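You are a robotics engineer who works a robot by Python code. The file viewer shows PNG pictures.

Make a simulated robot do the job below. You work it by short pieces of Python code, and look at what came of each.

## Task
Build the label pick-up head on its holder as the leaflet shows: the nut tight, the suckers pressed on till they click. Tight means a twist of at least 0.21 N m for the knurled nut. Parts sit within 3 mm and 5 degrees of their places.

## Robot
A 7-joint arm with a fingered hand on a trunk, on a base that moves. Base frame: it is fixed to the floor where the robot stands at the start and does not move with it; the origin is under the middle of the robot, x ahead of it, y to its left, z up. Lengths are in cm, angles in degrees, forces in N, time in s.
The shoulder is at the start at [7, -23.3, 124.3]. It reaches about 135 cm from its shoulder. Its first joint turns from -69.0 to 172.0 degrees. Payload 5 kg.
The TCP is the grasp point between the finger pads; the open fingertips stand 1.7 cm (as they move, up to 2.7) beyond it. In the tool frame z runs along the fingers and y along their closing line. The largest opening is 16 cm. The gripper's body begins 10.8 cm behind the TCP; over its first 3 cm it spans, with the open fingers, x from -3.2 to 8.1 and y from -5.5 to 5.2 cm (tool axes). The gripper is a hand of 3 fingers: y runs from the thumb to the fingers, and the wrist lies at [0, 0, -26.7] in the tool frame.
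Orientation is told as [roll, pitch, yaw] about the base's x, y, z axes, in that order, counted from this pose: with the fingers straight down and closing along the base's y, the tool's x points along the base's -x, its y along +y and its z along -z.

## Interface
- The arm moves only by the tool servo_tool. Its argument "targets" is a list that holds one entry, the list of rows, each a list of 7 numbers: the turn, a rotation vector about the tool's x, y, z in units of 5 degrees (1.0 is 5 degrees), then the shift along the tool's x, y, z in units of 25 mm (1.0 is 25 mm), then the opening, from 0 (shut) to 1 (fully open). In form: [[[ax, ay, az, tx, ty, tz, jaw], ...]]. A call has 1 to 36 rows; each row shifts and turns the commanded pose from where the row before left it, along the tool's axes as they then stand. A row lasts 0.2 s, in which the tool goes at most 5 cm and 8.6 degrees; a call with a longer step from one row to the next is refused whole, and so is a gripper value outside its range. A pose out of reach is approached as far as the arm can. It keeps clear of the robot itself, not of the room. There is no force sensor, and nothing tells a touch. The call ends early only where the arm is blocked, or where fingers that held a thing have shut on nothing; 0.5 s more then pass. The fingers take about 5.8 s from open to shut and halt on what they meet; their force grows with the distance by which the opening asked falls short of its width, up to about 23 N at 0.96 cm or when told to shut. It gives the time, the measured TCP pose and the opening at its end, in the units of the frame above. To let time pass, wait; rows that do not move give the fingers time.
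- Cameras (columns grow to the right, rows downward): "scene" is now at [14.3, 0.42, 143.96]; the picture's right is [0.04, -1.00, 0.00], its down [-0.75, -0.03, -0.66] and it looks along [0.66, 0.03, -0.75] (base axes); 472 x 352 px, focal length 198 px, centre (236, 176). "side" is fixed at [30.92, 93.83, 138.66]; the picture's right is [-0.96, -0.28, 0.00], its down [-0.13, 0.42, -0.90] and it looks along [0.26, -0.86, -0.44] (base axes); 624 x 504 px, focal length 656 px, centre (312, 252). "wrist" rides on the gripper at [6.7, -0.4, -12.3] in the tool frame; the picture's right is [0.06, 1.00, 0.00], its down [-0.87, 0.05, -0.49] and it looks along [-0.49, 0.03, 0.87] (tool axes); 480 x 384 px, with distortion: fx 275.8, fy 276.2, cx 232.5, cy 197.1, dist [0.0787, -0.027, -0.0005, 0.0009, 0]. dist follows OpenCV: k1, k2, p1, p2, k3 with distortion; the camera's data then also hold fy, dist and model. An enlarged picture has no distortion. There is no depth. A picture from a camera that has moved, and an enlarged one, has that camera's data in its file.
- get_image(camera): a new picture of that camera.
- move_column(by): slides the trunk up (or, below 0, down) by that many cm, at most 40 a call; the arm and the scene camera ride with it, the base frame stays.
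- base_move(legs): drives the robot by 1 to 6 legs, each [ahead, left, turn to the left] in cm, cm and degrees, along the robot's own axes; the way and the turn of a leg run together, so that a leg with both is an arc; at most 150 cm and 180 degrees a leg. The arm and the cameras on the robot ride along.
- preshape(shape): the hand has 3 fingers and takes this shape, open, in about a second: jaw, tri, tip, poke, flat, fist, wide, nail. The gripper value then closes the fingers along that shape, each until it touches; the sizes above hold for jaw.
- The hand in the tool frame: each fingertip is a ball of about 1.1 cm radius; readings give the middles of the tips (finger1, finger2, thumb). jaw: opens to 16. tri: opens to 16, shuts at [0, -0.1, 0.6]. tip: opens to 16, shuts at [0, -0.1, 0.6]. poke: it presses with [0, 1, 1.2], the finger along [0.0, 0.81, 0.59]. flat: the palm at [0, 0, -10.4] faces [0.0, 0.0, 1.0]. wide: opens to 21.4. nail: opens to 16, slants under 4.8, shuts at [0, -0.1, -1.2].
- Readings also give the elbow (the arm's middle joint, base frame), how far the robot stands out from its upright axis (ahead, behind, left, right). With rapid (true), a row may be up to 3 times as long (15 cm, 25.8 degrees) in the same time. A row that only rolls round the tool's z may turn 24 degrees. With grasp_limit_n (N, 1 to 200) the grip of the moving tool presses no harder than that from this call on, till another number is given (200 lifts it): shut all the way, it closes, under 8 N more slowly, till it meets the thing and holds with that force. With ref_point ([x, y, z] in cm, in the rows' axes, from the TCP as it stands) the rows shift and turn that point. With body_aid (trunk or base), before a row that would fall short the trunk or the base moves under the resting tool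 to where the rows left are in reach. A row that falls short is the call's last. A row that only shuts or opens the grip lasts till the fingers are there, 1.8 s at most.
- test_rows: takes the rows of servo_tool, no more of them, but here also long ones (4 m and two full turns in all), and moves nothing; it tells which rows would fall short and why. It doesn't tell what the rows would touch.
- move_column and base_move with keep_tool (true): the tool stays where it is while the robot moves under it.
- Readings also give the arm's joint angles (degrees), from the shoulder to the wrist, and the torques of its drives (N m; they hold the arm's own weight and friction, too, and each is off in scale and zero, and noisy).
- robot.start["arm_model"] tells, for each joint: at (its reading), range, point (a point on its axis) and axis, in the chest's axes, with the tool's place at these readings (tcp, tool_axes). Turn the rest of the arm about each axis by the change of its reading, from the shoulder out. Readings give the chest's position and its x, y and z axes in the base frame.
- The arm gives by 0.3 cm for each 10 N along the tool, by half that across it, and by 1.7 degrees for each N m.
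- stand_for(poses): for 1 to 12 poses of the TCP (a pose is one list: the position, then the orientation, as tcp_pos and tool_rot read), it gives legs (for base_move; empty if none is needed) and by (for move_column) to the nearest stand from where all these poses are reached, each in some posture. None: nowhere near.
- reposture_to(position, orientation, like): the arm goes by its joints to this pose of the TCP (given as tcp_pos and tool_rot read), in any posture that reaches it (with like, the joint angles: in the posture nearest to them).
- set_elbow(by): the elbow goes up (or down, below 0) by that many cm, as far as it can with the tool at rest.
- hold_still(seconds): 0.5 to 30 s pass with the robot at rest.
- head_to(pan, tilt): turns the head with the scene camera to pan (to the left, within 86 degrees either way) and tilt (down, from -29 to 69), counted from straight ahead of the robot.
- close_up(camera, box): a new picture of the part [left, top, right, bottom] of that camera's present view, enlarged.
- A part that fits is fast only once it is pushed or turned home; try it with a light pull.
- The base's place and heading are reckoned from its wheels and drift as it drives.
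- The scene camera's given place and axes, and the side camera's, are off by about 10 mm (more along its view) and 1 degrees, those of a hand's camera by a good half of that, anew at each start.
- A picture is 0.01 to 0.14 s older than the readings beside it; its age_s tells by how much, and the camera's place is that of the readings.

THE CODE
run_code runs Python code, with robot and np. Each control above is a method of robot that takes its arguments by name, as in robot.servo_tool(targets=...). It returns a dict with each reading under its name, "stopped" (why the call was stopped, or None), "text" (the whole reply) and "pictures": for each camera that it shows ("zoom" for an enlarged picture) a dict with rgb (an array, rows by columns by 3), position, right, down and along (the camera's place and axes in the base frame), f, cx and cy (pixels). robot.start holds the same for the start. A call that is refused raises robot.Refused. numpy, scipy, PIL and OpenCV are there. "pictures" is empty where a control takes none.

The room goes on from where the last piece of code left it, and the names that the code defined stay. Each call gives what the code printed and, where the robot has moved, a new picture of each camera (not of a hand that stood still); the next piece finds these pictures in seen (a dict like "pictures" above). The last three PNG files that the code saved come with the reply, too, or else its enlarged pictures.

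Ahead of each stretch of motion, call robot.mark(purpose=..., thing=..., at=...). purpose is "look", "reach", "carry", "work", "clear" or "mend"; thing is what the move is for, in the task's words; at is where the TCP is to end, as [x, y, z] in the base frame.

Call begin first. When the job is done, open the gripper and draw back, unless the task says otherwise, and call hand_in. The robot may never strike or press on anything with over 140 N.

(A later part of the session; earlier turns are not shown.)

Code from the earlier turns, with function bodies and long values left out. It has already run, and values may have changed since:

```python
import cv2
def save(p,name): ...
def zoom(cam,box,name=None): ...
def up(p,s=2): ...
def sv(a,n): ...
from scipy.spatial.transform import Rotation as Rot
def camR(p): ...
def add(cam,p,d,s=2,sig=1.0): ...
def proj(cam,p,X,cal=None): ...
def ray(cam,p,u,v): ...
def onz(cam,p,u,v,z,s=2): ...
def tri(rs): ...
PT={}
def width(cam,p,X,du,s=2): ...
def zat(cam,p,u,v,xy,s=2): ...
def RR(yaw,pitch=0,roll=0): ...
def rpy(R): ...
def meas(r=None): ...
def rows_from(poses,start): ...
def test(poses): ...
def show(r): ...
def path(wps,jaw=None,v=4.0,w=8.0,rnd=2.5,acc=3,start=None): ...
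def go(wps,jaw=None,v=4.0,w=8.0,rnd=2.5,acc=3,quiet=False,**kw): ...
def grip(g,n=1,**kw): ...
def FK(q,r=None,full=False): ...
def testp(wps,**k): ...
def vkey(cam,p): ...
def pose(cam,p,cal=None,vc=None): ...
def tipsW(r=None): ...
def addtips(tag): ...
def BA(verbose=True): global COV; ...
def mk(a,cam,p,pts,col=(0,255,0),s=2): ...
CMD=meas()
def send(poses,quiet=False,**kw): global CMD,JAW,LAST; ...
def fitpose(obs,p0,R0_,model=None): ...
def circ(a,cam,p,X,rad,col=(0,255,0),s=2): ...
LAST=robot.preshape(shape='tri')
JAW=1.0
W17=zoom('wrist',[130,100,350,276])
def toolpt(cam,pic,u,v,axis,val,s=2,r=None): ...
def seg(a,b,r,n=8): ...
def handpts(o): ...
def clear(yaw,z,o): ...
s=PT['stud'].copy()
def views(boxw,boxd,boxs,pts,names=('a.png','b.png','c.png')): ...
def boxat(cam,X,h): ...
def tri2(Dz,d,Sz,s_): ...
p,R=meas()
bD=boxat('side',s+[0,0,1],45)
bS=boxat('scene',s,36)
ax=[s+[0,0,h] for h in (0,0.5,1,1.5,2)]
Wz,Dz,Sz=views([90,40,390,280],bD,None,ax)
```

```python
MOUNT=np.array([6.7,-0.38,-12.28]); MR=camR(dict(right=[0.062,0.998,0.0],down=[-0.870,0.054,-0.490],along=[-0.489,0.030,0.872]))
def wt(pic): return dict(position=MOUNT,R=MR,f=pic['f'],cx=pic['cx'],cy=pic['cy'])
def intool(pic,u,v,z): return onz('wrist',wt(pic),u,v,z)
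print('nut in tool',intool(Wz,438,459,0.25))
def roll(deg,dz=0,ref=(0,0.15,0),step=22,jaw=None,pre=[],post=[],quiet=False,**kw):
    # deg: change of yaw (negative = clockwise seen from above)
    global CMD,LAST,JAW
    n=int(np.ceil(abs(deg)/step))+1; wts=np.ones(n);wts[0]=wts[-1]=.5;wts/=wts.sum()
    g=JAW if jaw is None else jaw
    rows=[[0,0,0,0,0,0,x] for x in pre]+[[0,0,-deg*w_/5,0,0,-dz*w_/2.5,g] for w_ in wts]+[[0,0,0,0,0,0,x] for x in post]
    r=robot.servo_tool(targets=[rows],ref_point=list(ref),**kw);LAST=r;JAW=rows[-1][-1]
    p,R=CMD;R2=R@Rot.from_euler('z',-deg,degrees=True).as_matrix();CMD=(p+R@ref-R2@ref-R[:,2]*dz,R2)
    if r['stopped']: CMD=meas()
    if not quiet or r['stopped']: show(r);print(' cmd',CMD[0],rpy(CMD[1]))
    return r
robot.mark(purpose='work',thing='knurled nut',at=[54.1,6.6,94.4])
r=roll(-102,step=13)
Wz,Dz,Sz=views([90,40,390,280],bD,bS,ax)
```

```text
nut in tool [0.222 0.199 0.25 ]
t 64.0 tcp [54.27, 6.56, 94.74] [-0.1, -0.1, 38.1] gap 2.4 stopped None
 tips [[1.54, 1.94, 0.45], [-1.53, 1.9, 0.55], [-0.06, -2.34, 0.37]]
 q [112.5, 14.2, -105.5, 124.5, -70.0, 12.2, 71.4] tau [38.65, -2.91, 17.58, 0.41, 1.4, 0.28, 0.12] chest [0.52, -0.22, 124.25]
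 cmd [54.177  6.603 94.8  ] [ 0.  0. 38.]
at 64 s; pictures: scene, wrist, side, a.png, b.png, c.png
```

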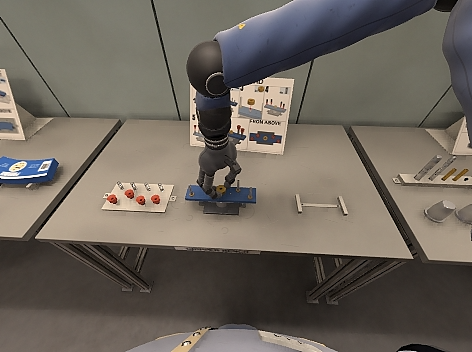

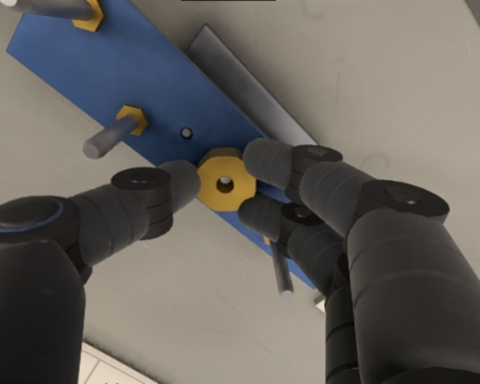

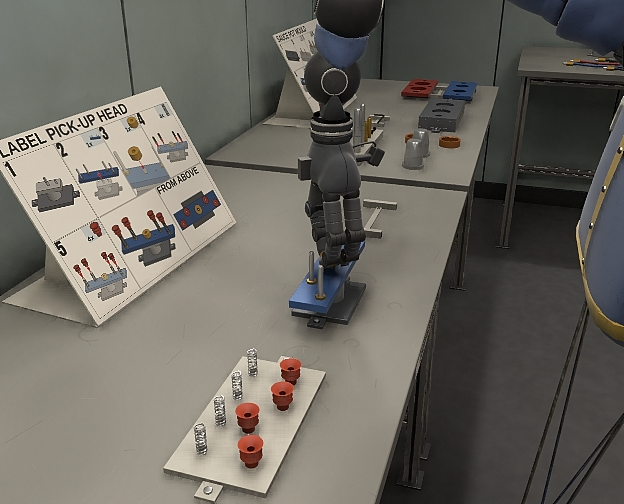

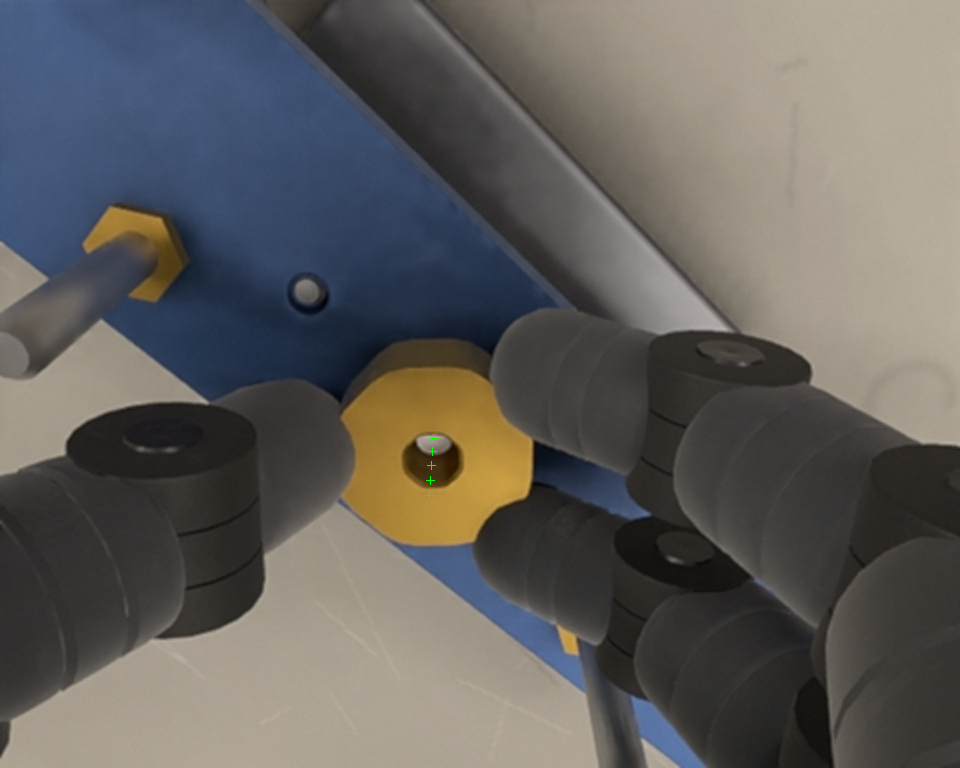

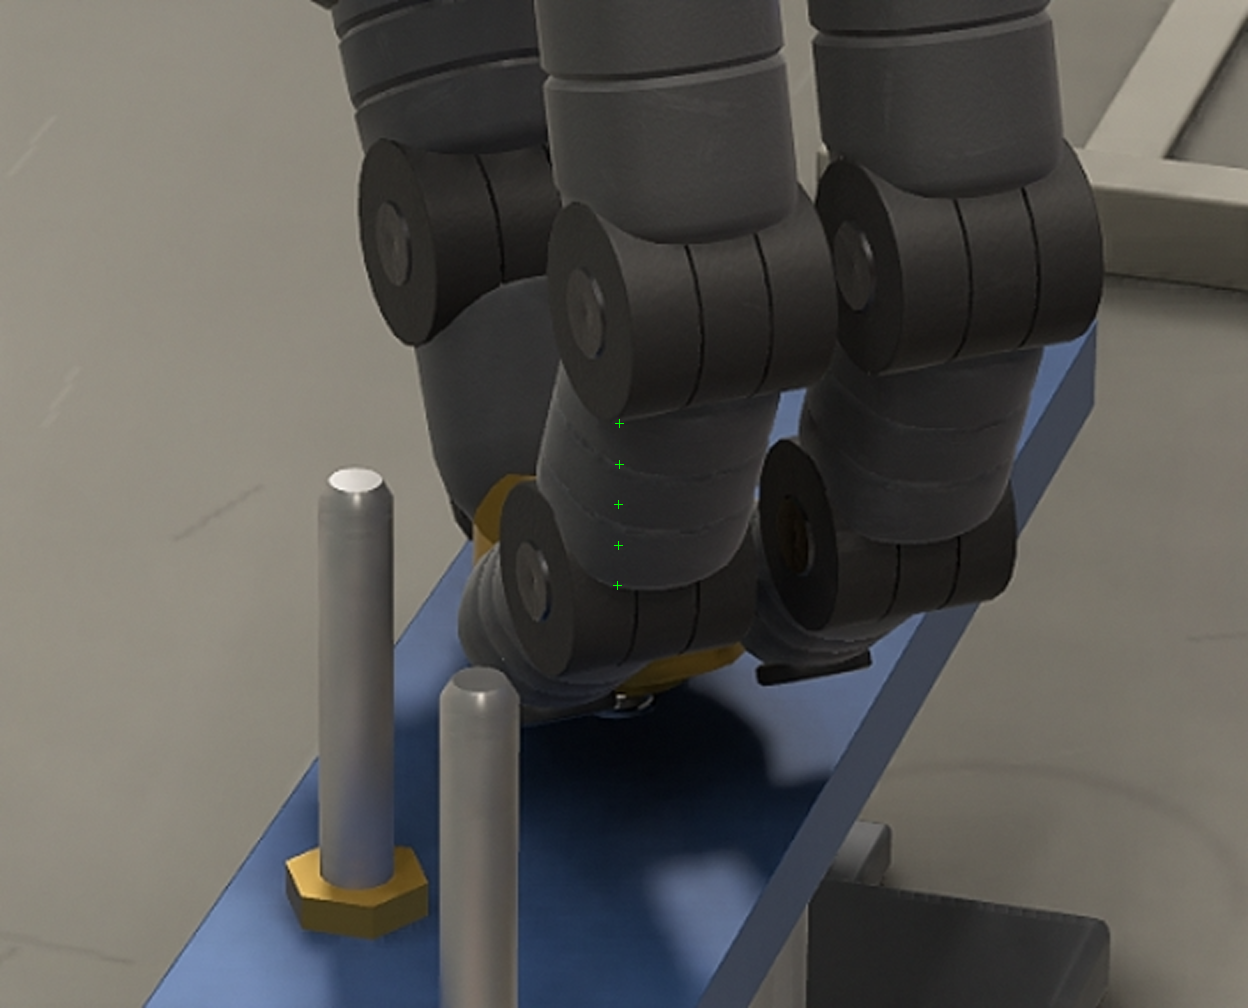

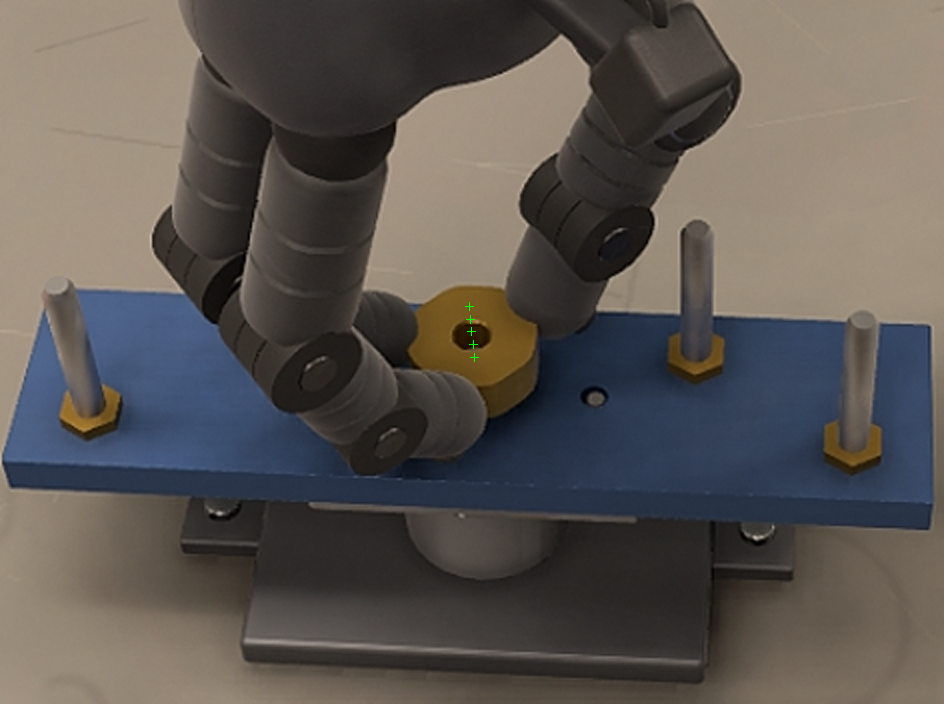

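```python
r=roll(102,step=21,jaw=0.21,pre=[0.21],ref=(0.05,0.15,0))
Wz,Dz,Sz=views([90,40,390,280],bD,bS,ax)
```

```text
t 66.4 tcp [54.16, 6.98, 94.74] [0.1, -0.1, 140.3] gap 3.33 stopped None
 tips [[1.48, 2.73, 0.6], [-1.59, 2.79, 0.57], [-0.02, -2.8, 0.51]]
 q [116.8, 12.6, -110.5, 124.6, -63.7, 13.6, -29.8] tau [40.11, 0.55, 16.54, -1.43, -0.21, -0.15, 0.1] chest [0.48, -0.14, 124.28]
 cmd [54.103  6.838 94.8  ] [  0.   0. 140.]
at 66 s; pictures: scene, wrist, side, a.png, b.png, c.png
```

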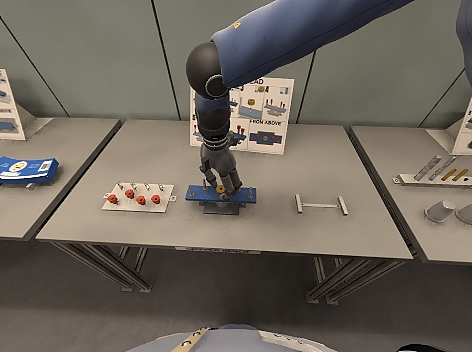

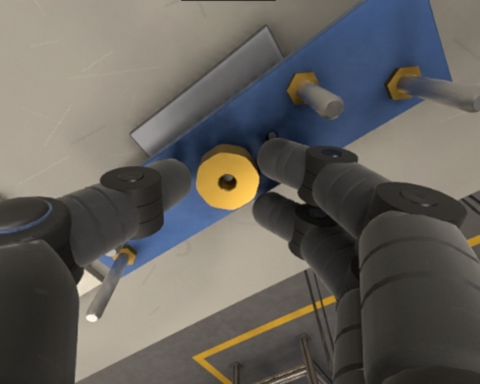

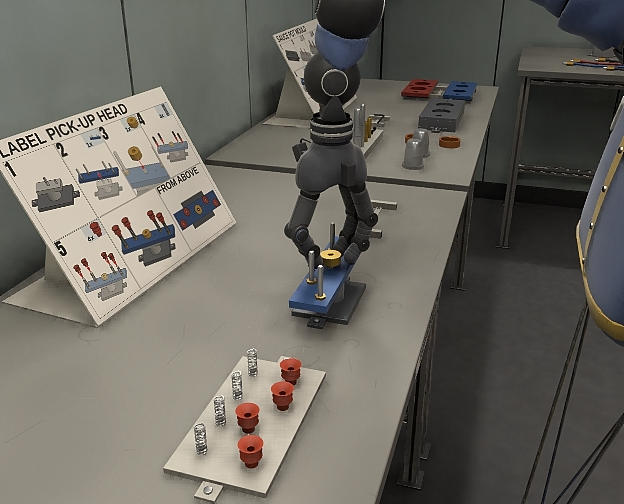

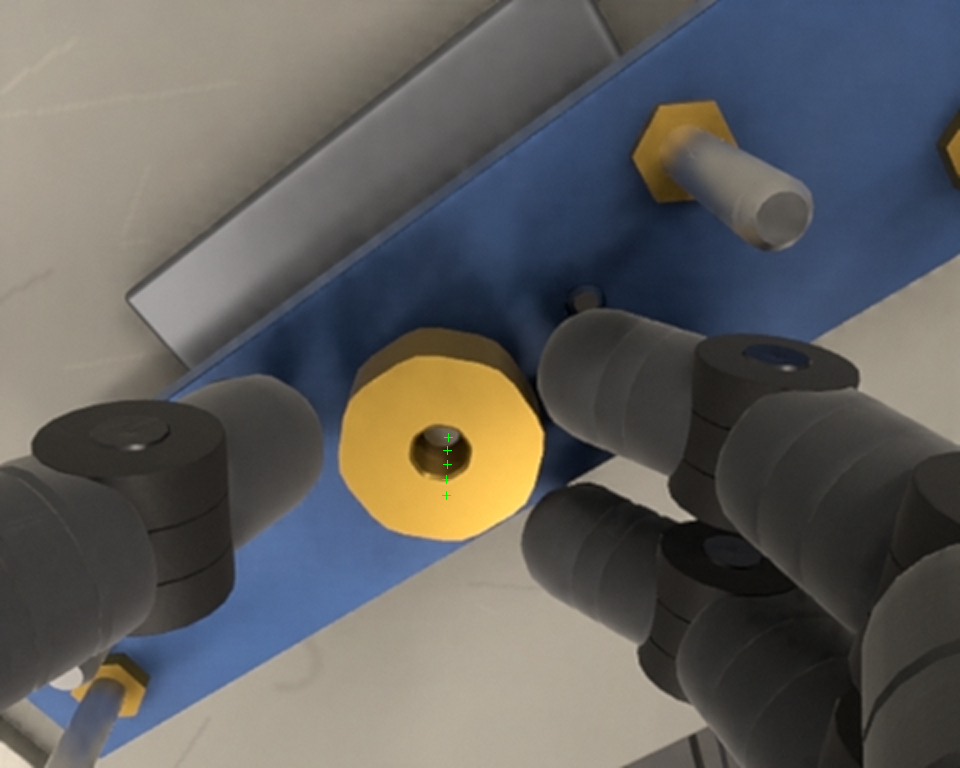

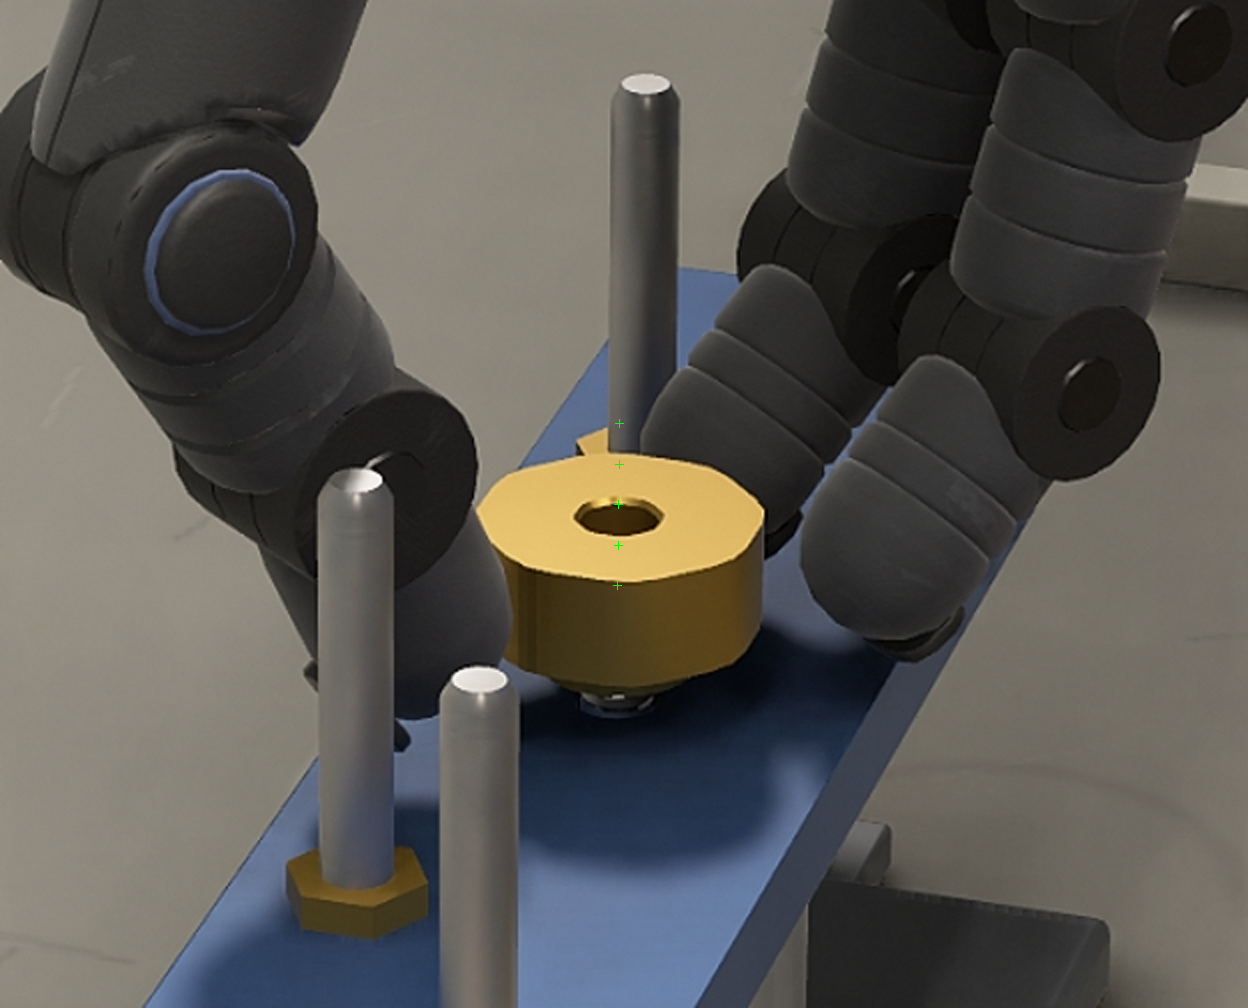

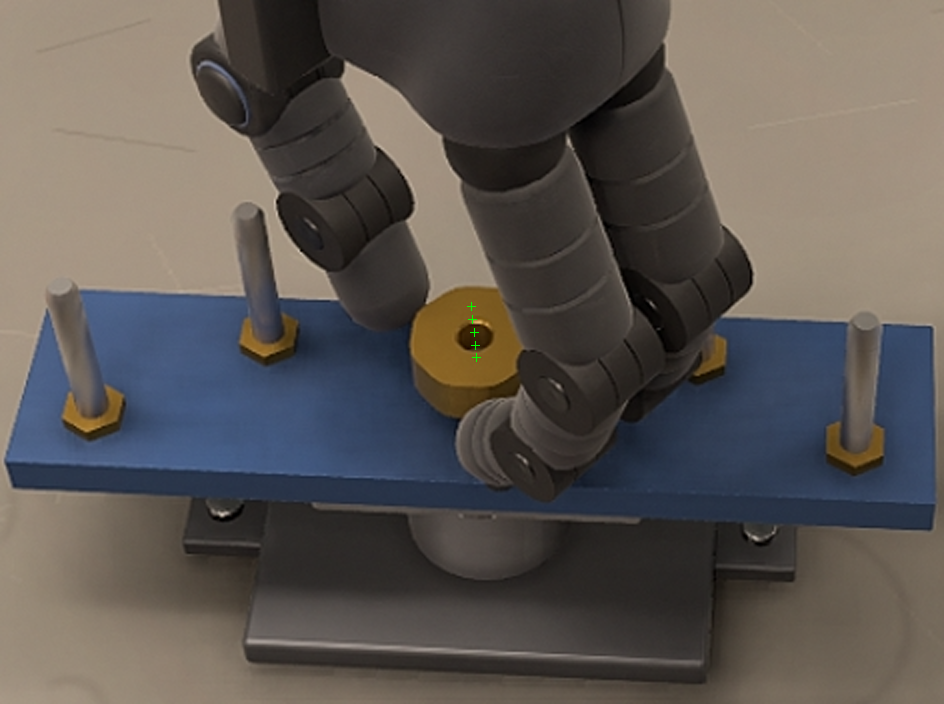

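```python
def nutz(pic):
    a=np.asarray(pic['rgb']).astype(float)[:,304:315,0].mean(1); y0=255;seg_=a[y0:300]
    i=np.argmin(seg_[:35]);hi=np.median(seg_[i:i+16][seg_[i:i+16]>0.8*seg_[i:i+16].max()]);th=(hi+seg_[i])/2
    j=i+np.argmax(seg_[i:]>th);y=y0+j-1+(th-seg_[j-1])/(seg_[j]-seg_[j-1])+0.5
    return zat('side',pic,619,2*y-18.5,s)[2]
print(nutz(Dz))
REF=np.array([0.05,0.15,0]);CEN=np.array([54.10,6.57])
def hp(yaw,z): R=RR(yaw);return np.r_[CEN,z]-R@REF,R
send([hp(141,94.78)+(0.0,)],quiet=True,grasp_limit_n=10)
NZ=[]
def cycle(first=False,dz=-0.025):
    r=roll(-106,dz=dz,step=21.5,jaw=0.0,pre=[0.0],ref=REF,quiet=True)
    print('t',r['t'],'turned',r['tcp_pos'],r['tool_rot'],r['finger_gap'],r['joint torques'])
    if r['stopped']: return False
    r=roll(106,step=21.5,jaw=0.21,pre=[0.21],ref=REF,quiet=True)
    NZ.append(nutz(zoom('side',bD)));print('   back',r['tcp_pos'],r['finger_gap'],'nut z',round(NZ[-1],3))
    return not r['stopped']
for i in range(3):
    if not cycle(): break
Wz,Dz,Sz=views([90,40,390,280],bD,None,ax)
```

```text
94.47958686907106
t 69.0 turned [54.35, 6.4, 94.47] [0.2, -0.2, 34.9] 2.22 [41.67, -1.5, 17.55, -0.99, -0.01, -0.04, 0.15]
   back [54.11, 6.83, 94.55] 3.41 nut z 94.447
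t 74.5 turned [54.21, 6.46, 94.54] [-0.1, 0.2, 35.1] 2.23 [42.07, 0.0, 16.3, -1.53, -0.41, -0.28, 0.22]
   back [54.15, 6.83, 94.46] 3.39 nut z 94.409
t 79.6 turned [54.38, 6.55, 94.46] [0.3, -0.1, 34.8] 2.34 [41.04, -0.93, 16.68, 0.59, -0.58, 0.7, 0.18]
   back [54.05, 6.83, 94.55] 3.34 nut z 94.377
at 82 s; pictures: scene, wrist, side, a.png, b.png
```

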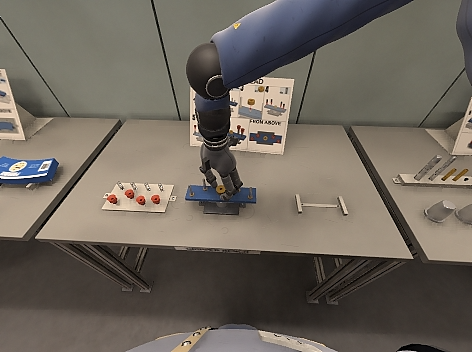

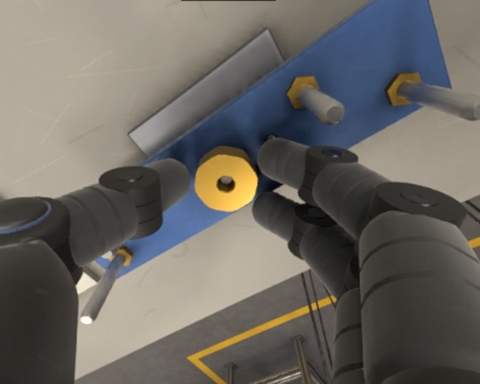

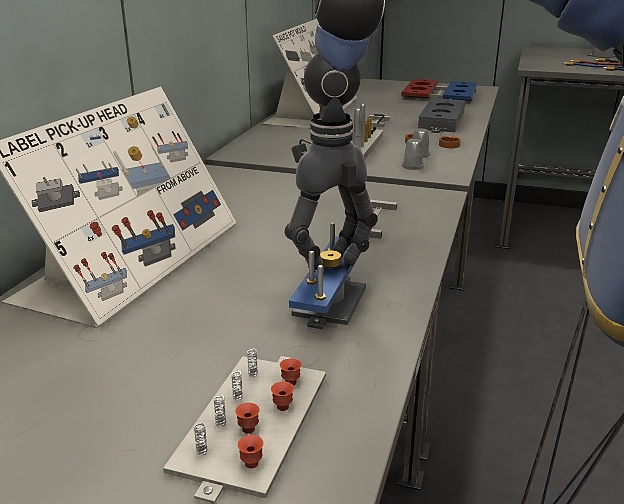

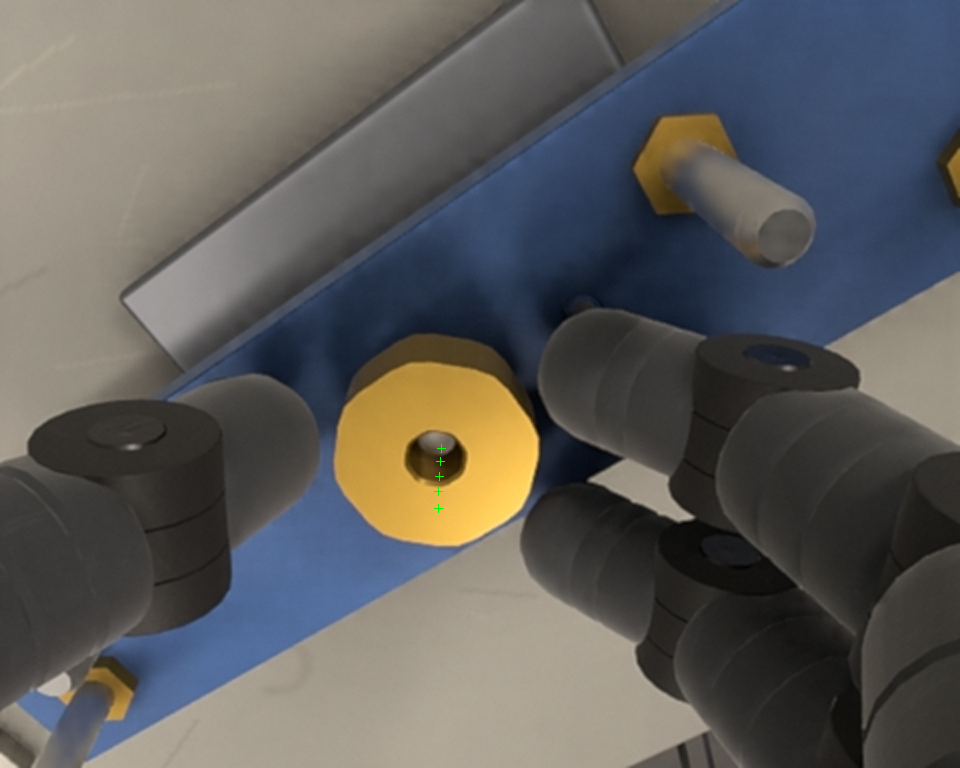

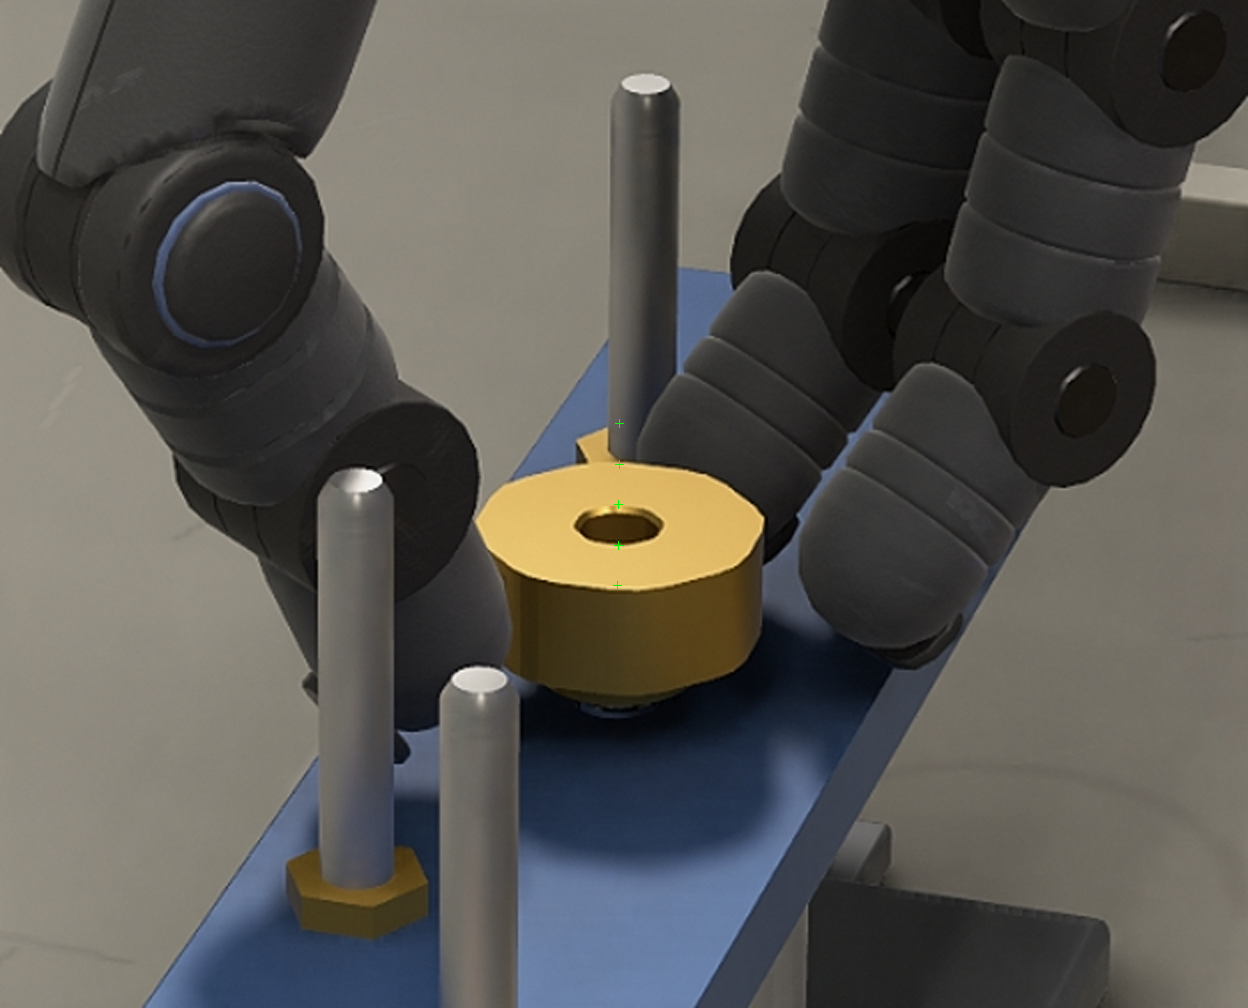

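```python
def cycle(dz=-0.02):
    r=roll(-106,dz=dz,step=21.5,jaw=0.0,pre=[0.0],ref=REF,quiet=True)
    print('t',r['t'],'turned',r['tcp_pos'],r['tool_rot'],r['finger_gap'],r['joint torques'])
    if r['stopped'] or r['joint torques'][6]>0.29: return False
    r=roll(106,step=21.5,jaw=0.21,pre=[0.21],ref=REF,quiet=True)
    NZ.append(nutz(zoom('side',bD)));print('   back',r['tcp_pos'],r['finger_gap'],r['joint torques'][6],'nut z',round(NZ[-1],3))
    return not r['stopped'] and NZ[-2]-NZ[-1]>0.02
for i in range(7):
    if not cycle(): break
Wz,Dz,Sz=views([90,40,390,280],bD,None,ax)
```

```text
t 84.8 turned [54.31, 6.48, 94.54] [0.1, -0.5, 34.7] 2.06 [39.75, -1.06, 15.23, 1.36, -1.0, 1.18, 0.07]
   back [54.19, 6.71, 94.58] 3.25 0.22 nut z 94.335
t 89.8 turned [54.13, 6.45, 94.61] [0.1, 0.0, 34.5] 2.09 [41.1, -0.99, 16.66, 1.32, -1.03, 0.85, 0.12]
   back [54.0, 6.58, 94.61] 3.2 0.11 nut z 94.306
t 95.1 turned [54.33, 6.54, 94.34] [0.2, 0.0, 34.9] 2.04 [42.9, -0.13, 17.19, -1.93, -1.15, -0.66, 0.14]
   back [54.24, 6.66, 94.64] 3.34 0.19 nut z 94.264
t 100.3 turned [54.32, 6.48, 94.37] [0.1, -0.2, 34.8] 2.23 [41.17, -1.48, 17.56, 0.39, 0.29, 0.66, 0.12]
   back [54.17, 6.72, 94.54] 3.27 0.18 nut z 94.23
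t 105.3 turned [54.23, 6.49, 94.57] [-0.1, -0.1, 34.9] 2.24 [42.19, -1.74, 17.92, -1.05, -0.21, -0.27, 0.09]
   back [54.1, 6.76, 94.42] 3.26 0.18 nut z 94.196
t 111.1 turned [54.23, 6.55, 94.53] [-0.2, 0.0, 35.0] 2.22 [42.83, -0.7, 18.67, 0.16, -0.36, 0.54, 0.15]
   back [54.11, 6.65, 94.55] 3.23 0.22 nut z 94.16
t 117.0 turned [54.29, 6.44, 94.42] [-0.2, -0.1, 34.9] 2.18 [41.2, -0.26, 17.06, 0.42, -0.34, 0.88, 0.02]
   back [54.12, 6.88, 94.38] 3.29 0.3 nut z 94.122
at 119 s; pictures: scene, wrist, side, a.png, b.png
```

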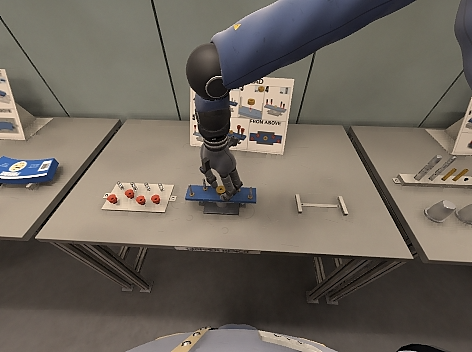

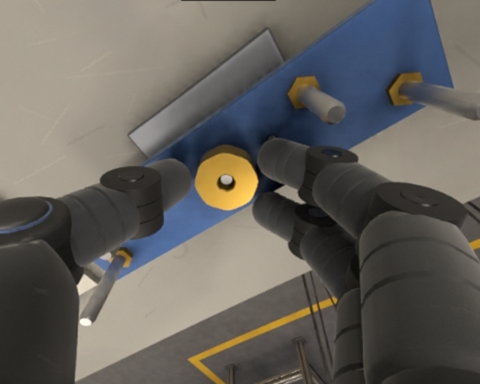

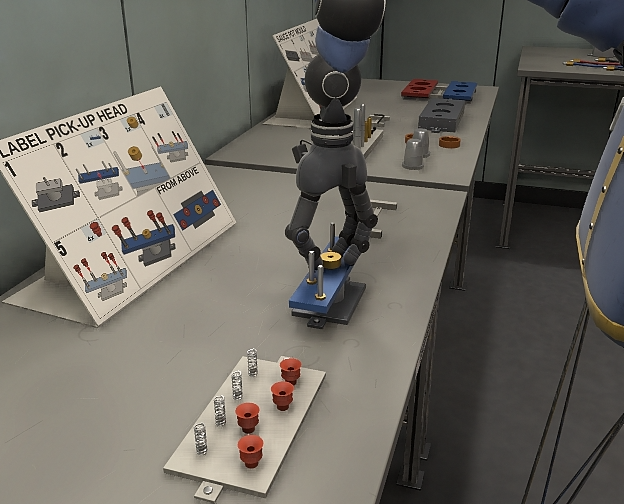

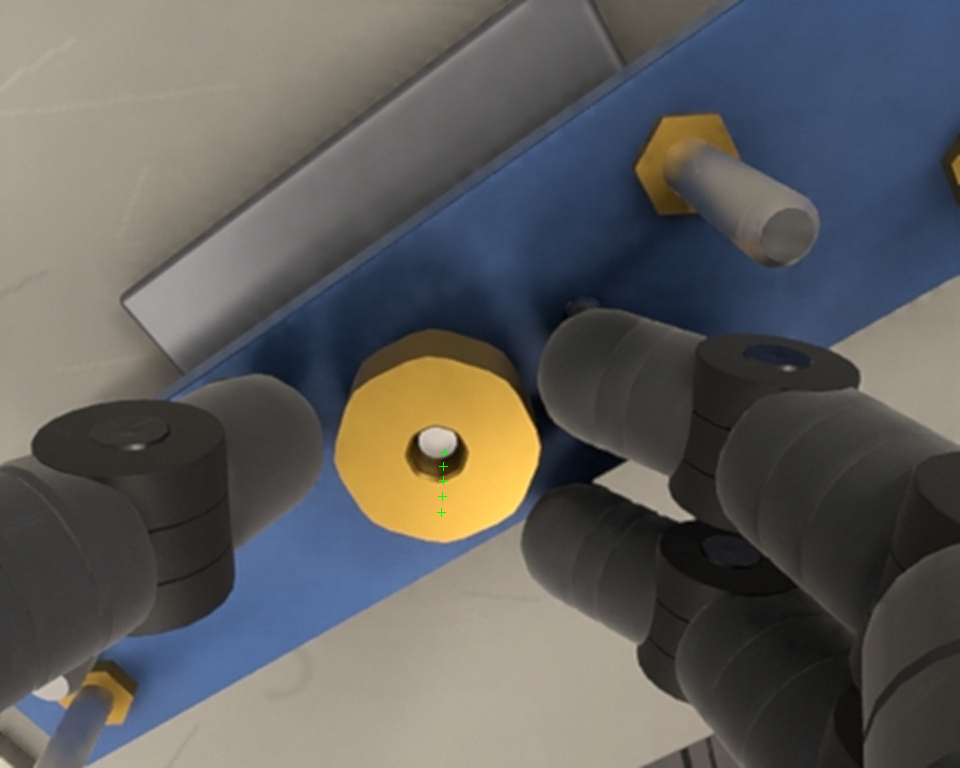

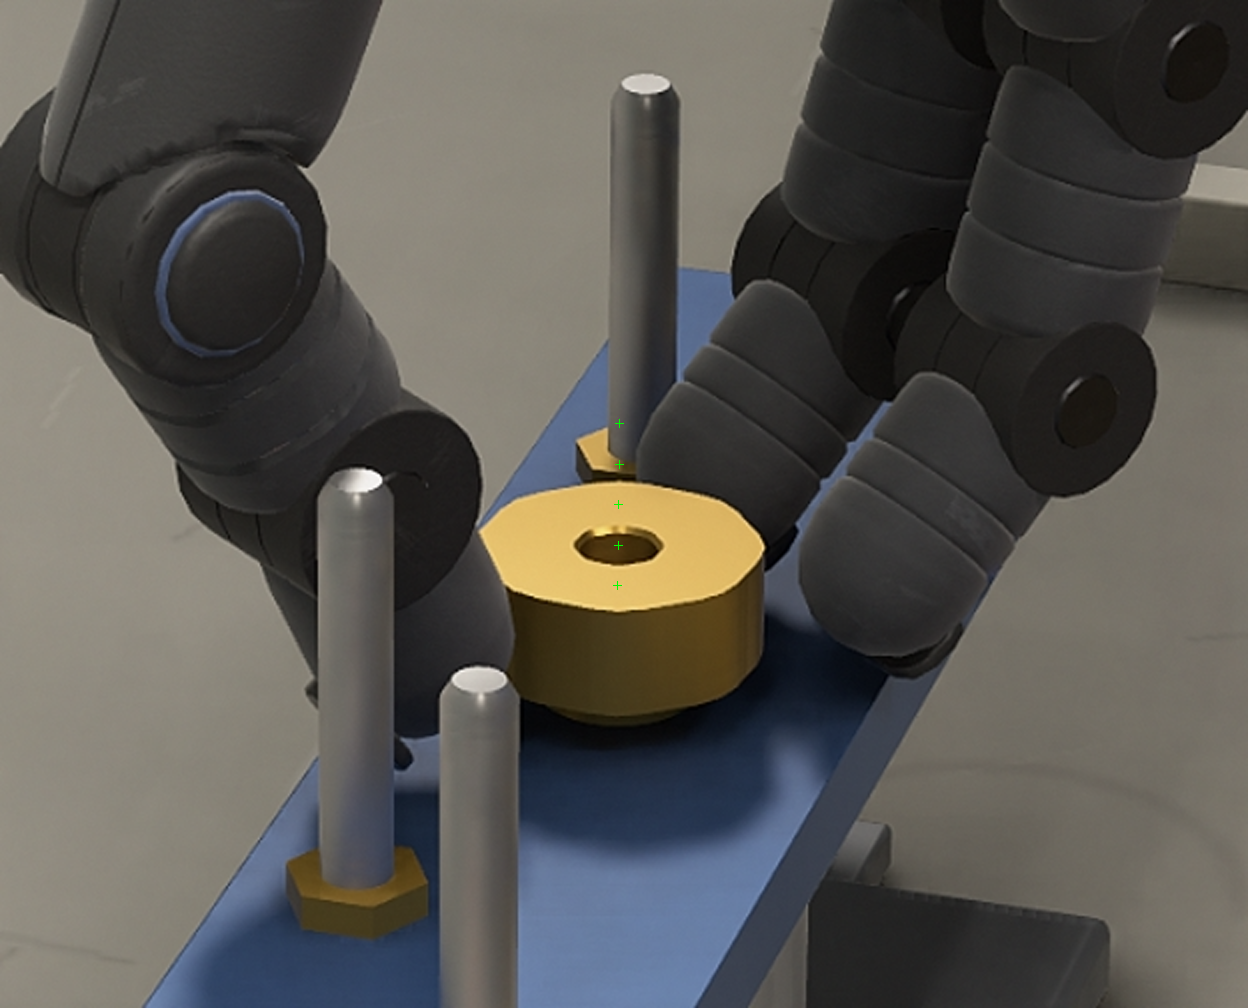

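```python
def nutang():
    z=zoom('wrist',[180,140,275,216]);a=np.asarray(z['rgb']).astype(np.float32)
    return z,a
def half():
    ok=True
    for k in range(2):
        r=roll(-53,dz=-0.01,step=14,jaw=0.0,pre=[0.0] if k==0 else [],ref=REF,quiet=True)
        print('t',r['t'],'turned',r['tcp_pos'],r['tool_rot'],r['finger_gap'],r['joint torques'])
        if r['stopped'] or r['joint torques'][6]>0.28: return False
    r=roll(106,step=21.5,jaw=0.21,pre=[0.21],ref=REF,quiet=True)
    NZ.append(nutz(zoom('side',bD)));print('   back',r['tcp_pos'],r['finger_gap'],r['joint torques'][6],'nut z',round(NZ[-1],3))
    return not r['stopped'] and NZ[-2]-NZ[-1]>0.024
for i in range(4):
    if not half(): break
Wz,Dz,Sz=views([150,110,310,238],bD,None,[]);print(CMD[0],rpy(CMD[1]))
```

```text
t 122.4 turned [54.19, 6.7, 94.63] [-0.1, 0.2, 87.8] 2.06 [42.49, 0.32, 17.41, 0.21, -1.09, 0.76, 0.15]
t 123.7 turned [54.18, 6.42, 94.48] [0.0, -0.2, 35.1] 2.0 [42.39, -1.14, 17.83, 0.72, -0.7, 1.22, 0.04]
   back [54.18, 6.67, 94.51] 3.17 0.08 nut z 94.085
t 129.2 turned [54.3, 6.61, 94.44] [-0.1, 0.0, 88.0] 2.11 [41.4, -0.68, 16.86, -0.83, -0.03, 0.51, 0.09]
t 131.1 turned [54.33, 6.52, 94.55] [0.0, 0.1, 35.1] 2.11 [43.56, -0.9, 20.69, -2.18, 0.64, -0.33, 0.16]
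   back [54.1, 6.63, 94.47] 3.19 0.12 nut z 94.053
t 136.8 turned [54.22, 6.75, 94.49] [-0.2, -0.2, 88.0] 1.97 [42.34, -0.42, 18.56, -0.3, 0.5, 0.55, 0.18]
t 138.3 turned [54.31, 6.46, 94.53] [0.0, -0.4, 34.7] 2.1 [41.15, -2.11, 17.18, 0.29, -0.22, 0.75, 0.1]
   back [54.19, 6.85, 94.48] 3.26 0.15 nut z 94.018
t 143.2 turned [54.44, 6.64, 94.45] [-0.3, 0.3, 88.1] 2.13 [40.19, -1.87, 19.18, -0.81, 1.52, 0.53, 0.29]
[54.252  6.615 94.495] [ 0.  0. 88.]
at 143 s; pictures: scene, wrist, side, a.png, b.png
```

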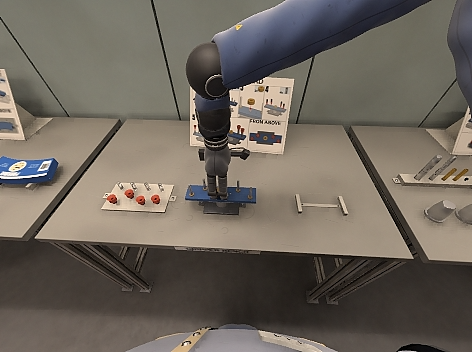

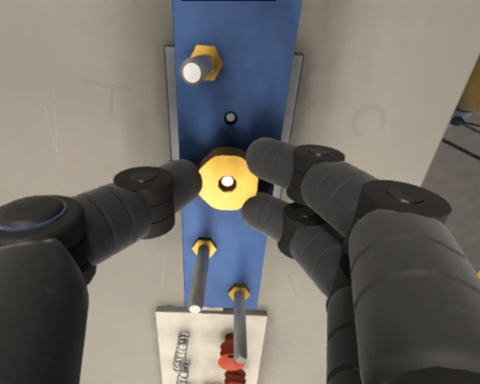

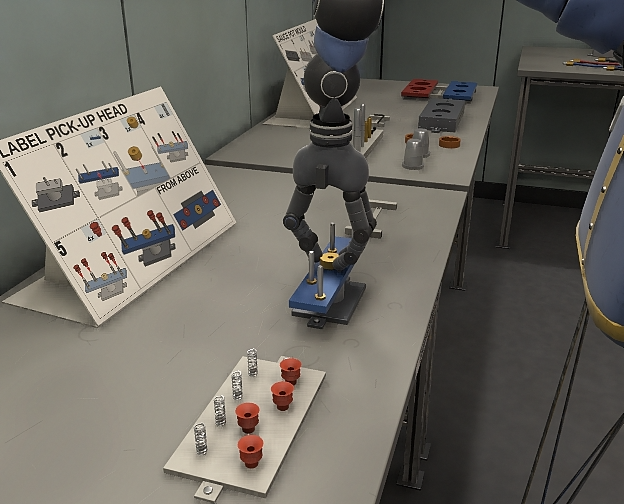

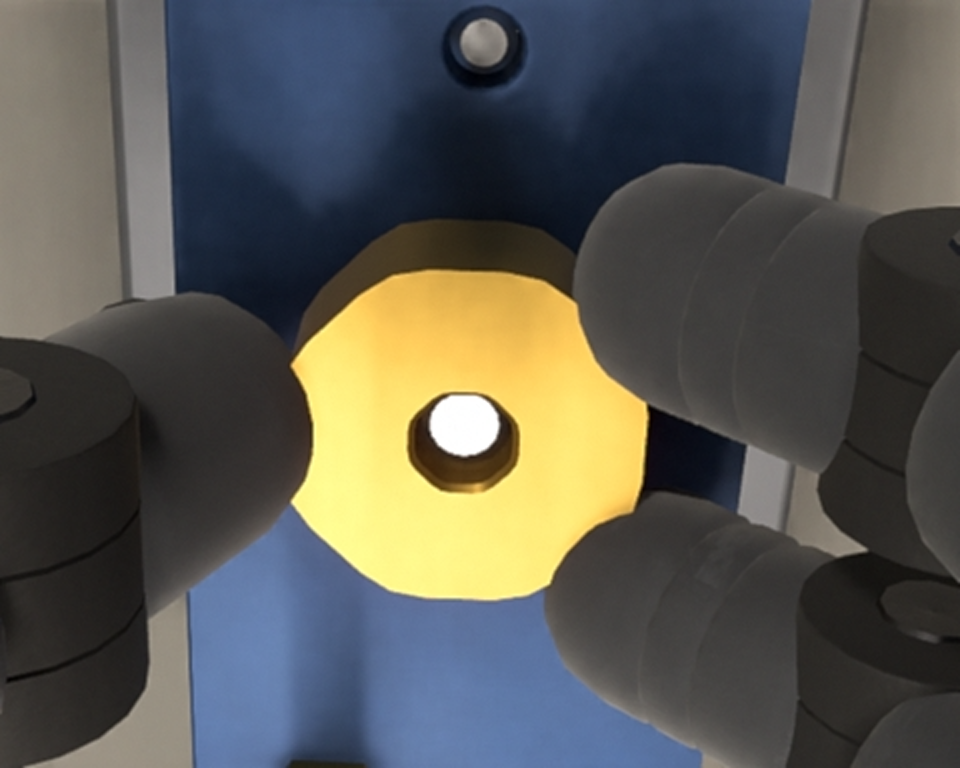

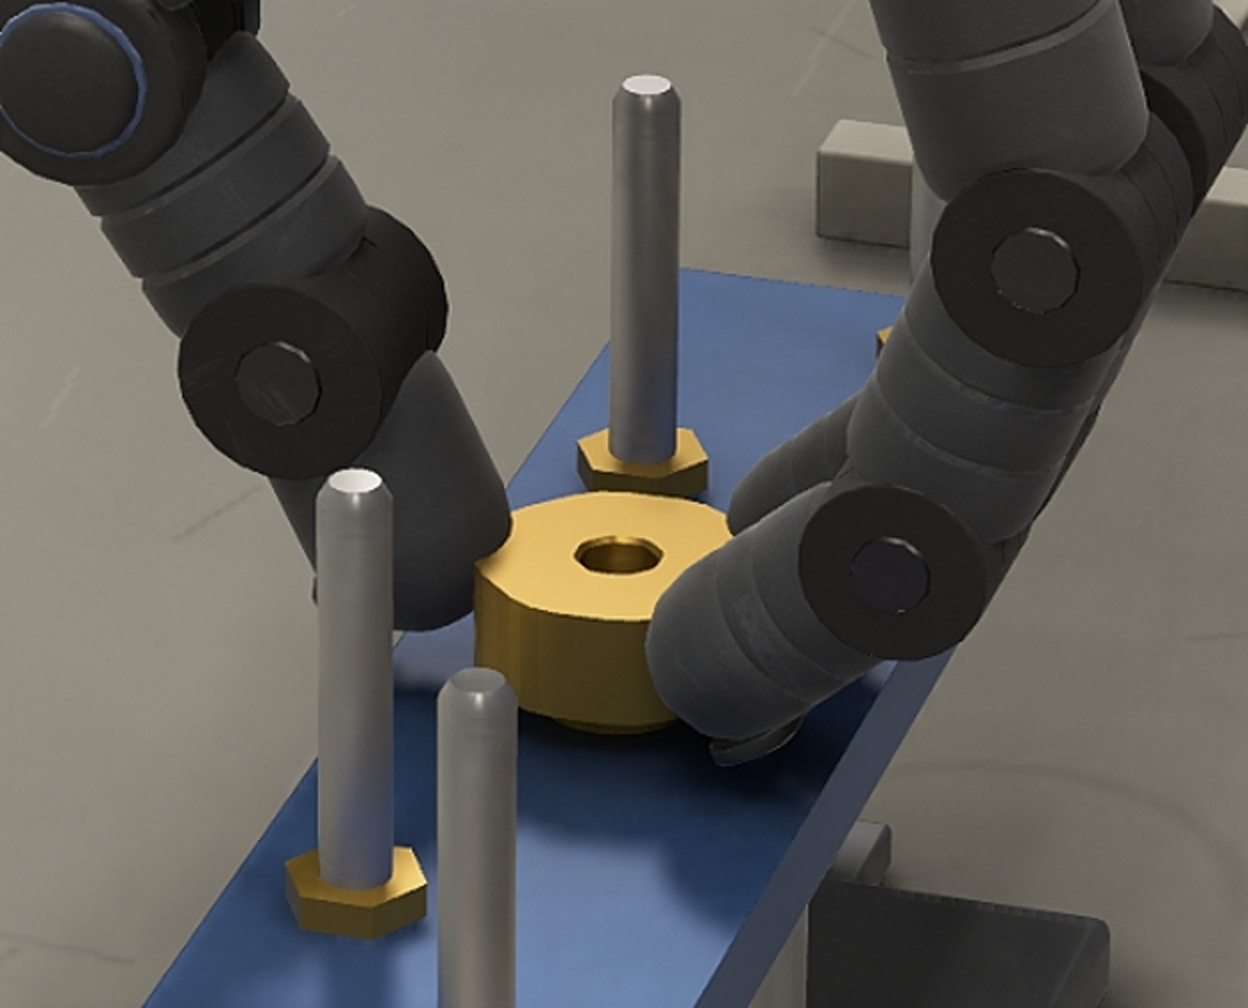

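```python
ims=[np.asarray(Wz['rgb'])]
r=roll(-12,step=6,jaw=0.0,pre=[0.0],ref=REF,grasp_limit_n=200)
ims.append(np.asarray(zoom('wrist',[150,110,310,238])['rgb']))
if r['joint torques'][6]<0.5:
    r=roll(-12,step=6,jaw=0.0,ref=REF)
    ims.append(np.asarray(zoom('wrist',[150,110,310,238])['rgb']))
sv(cv2.resize(np.hstack([i[70:330,110:370] for i in ims]).astype(np.uint8),None,fx=2,fy=2,interpolation=cv2.INTER_CUBIC),'a.png')
```

```text
t 144.3 tcp [54.4, 6.47, 94.4] [-0.3, -0.1, 76.5] gap 2.09 stopped None
 tips [[1.49, 2.0, 0.53], [-1.5, 2.09, 0.61], [0.07, -2.25, 0.47]]
 q [113.6, 13.8, -107.2, 124.6, -68.2, 12.1, 33.2] tau [40.45, -1.7, 19.23, -0.83, 1.65, 0.31, 0.34] chest [0.65, -0.28, 124.23]
 cmd [54.258  6.582 94.495] [ 0.  0. 76.]
t 145.4 tcp [54.29, 6.37, 94.5] [-0.3, -0.1, 64.5] gap 2.01 stopped None
 tips [[1.53, 1.88, 0.63], [-1.5, 2.09, 0.61], [0.07, -2.25, 0.47]]
 q [112.9, 14.1, -106.3, 124.7, -69.2, 11.8, 45.0] tau [40.5, -2.73, 18.81, -0.86, 1.54, 0.52, 0.42] chest [0.66, -0.3, 124.23]
 cmd [54.257  6.549 94.495] [ 0.  0. 64.]
at 145 s; pictures: scene, wrist, side, a.png
```

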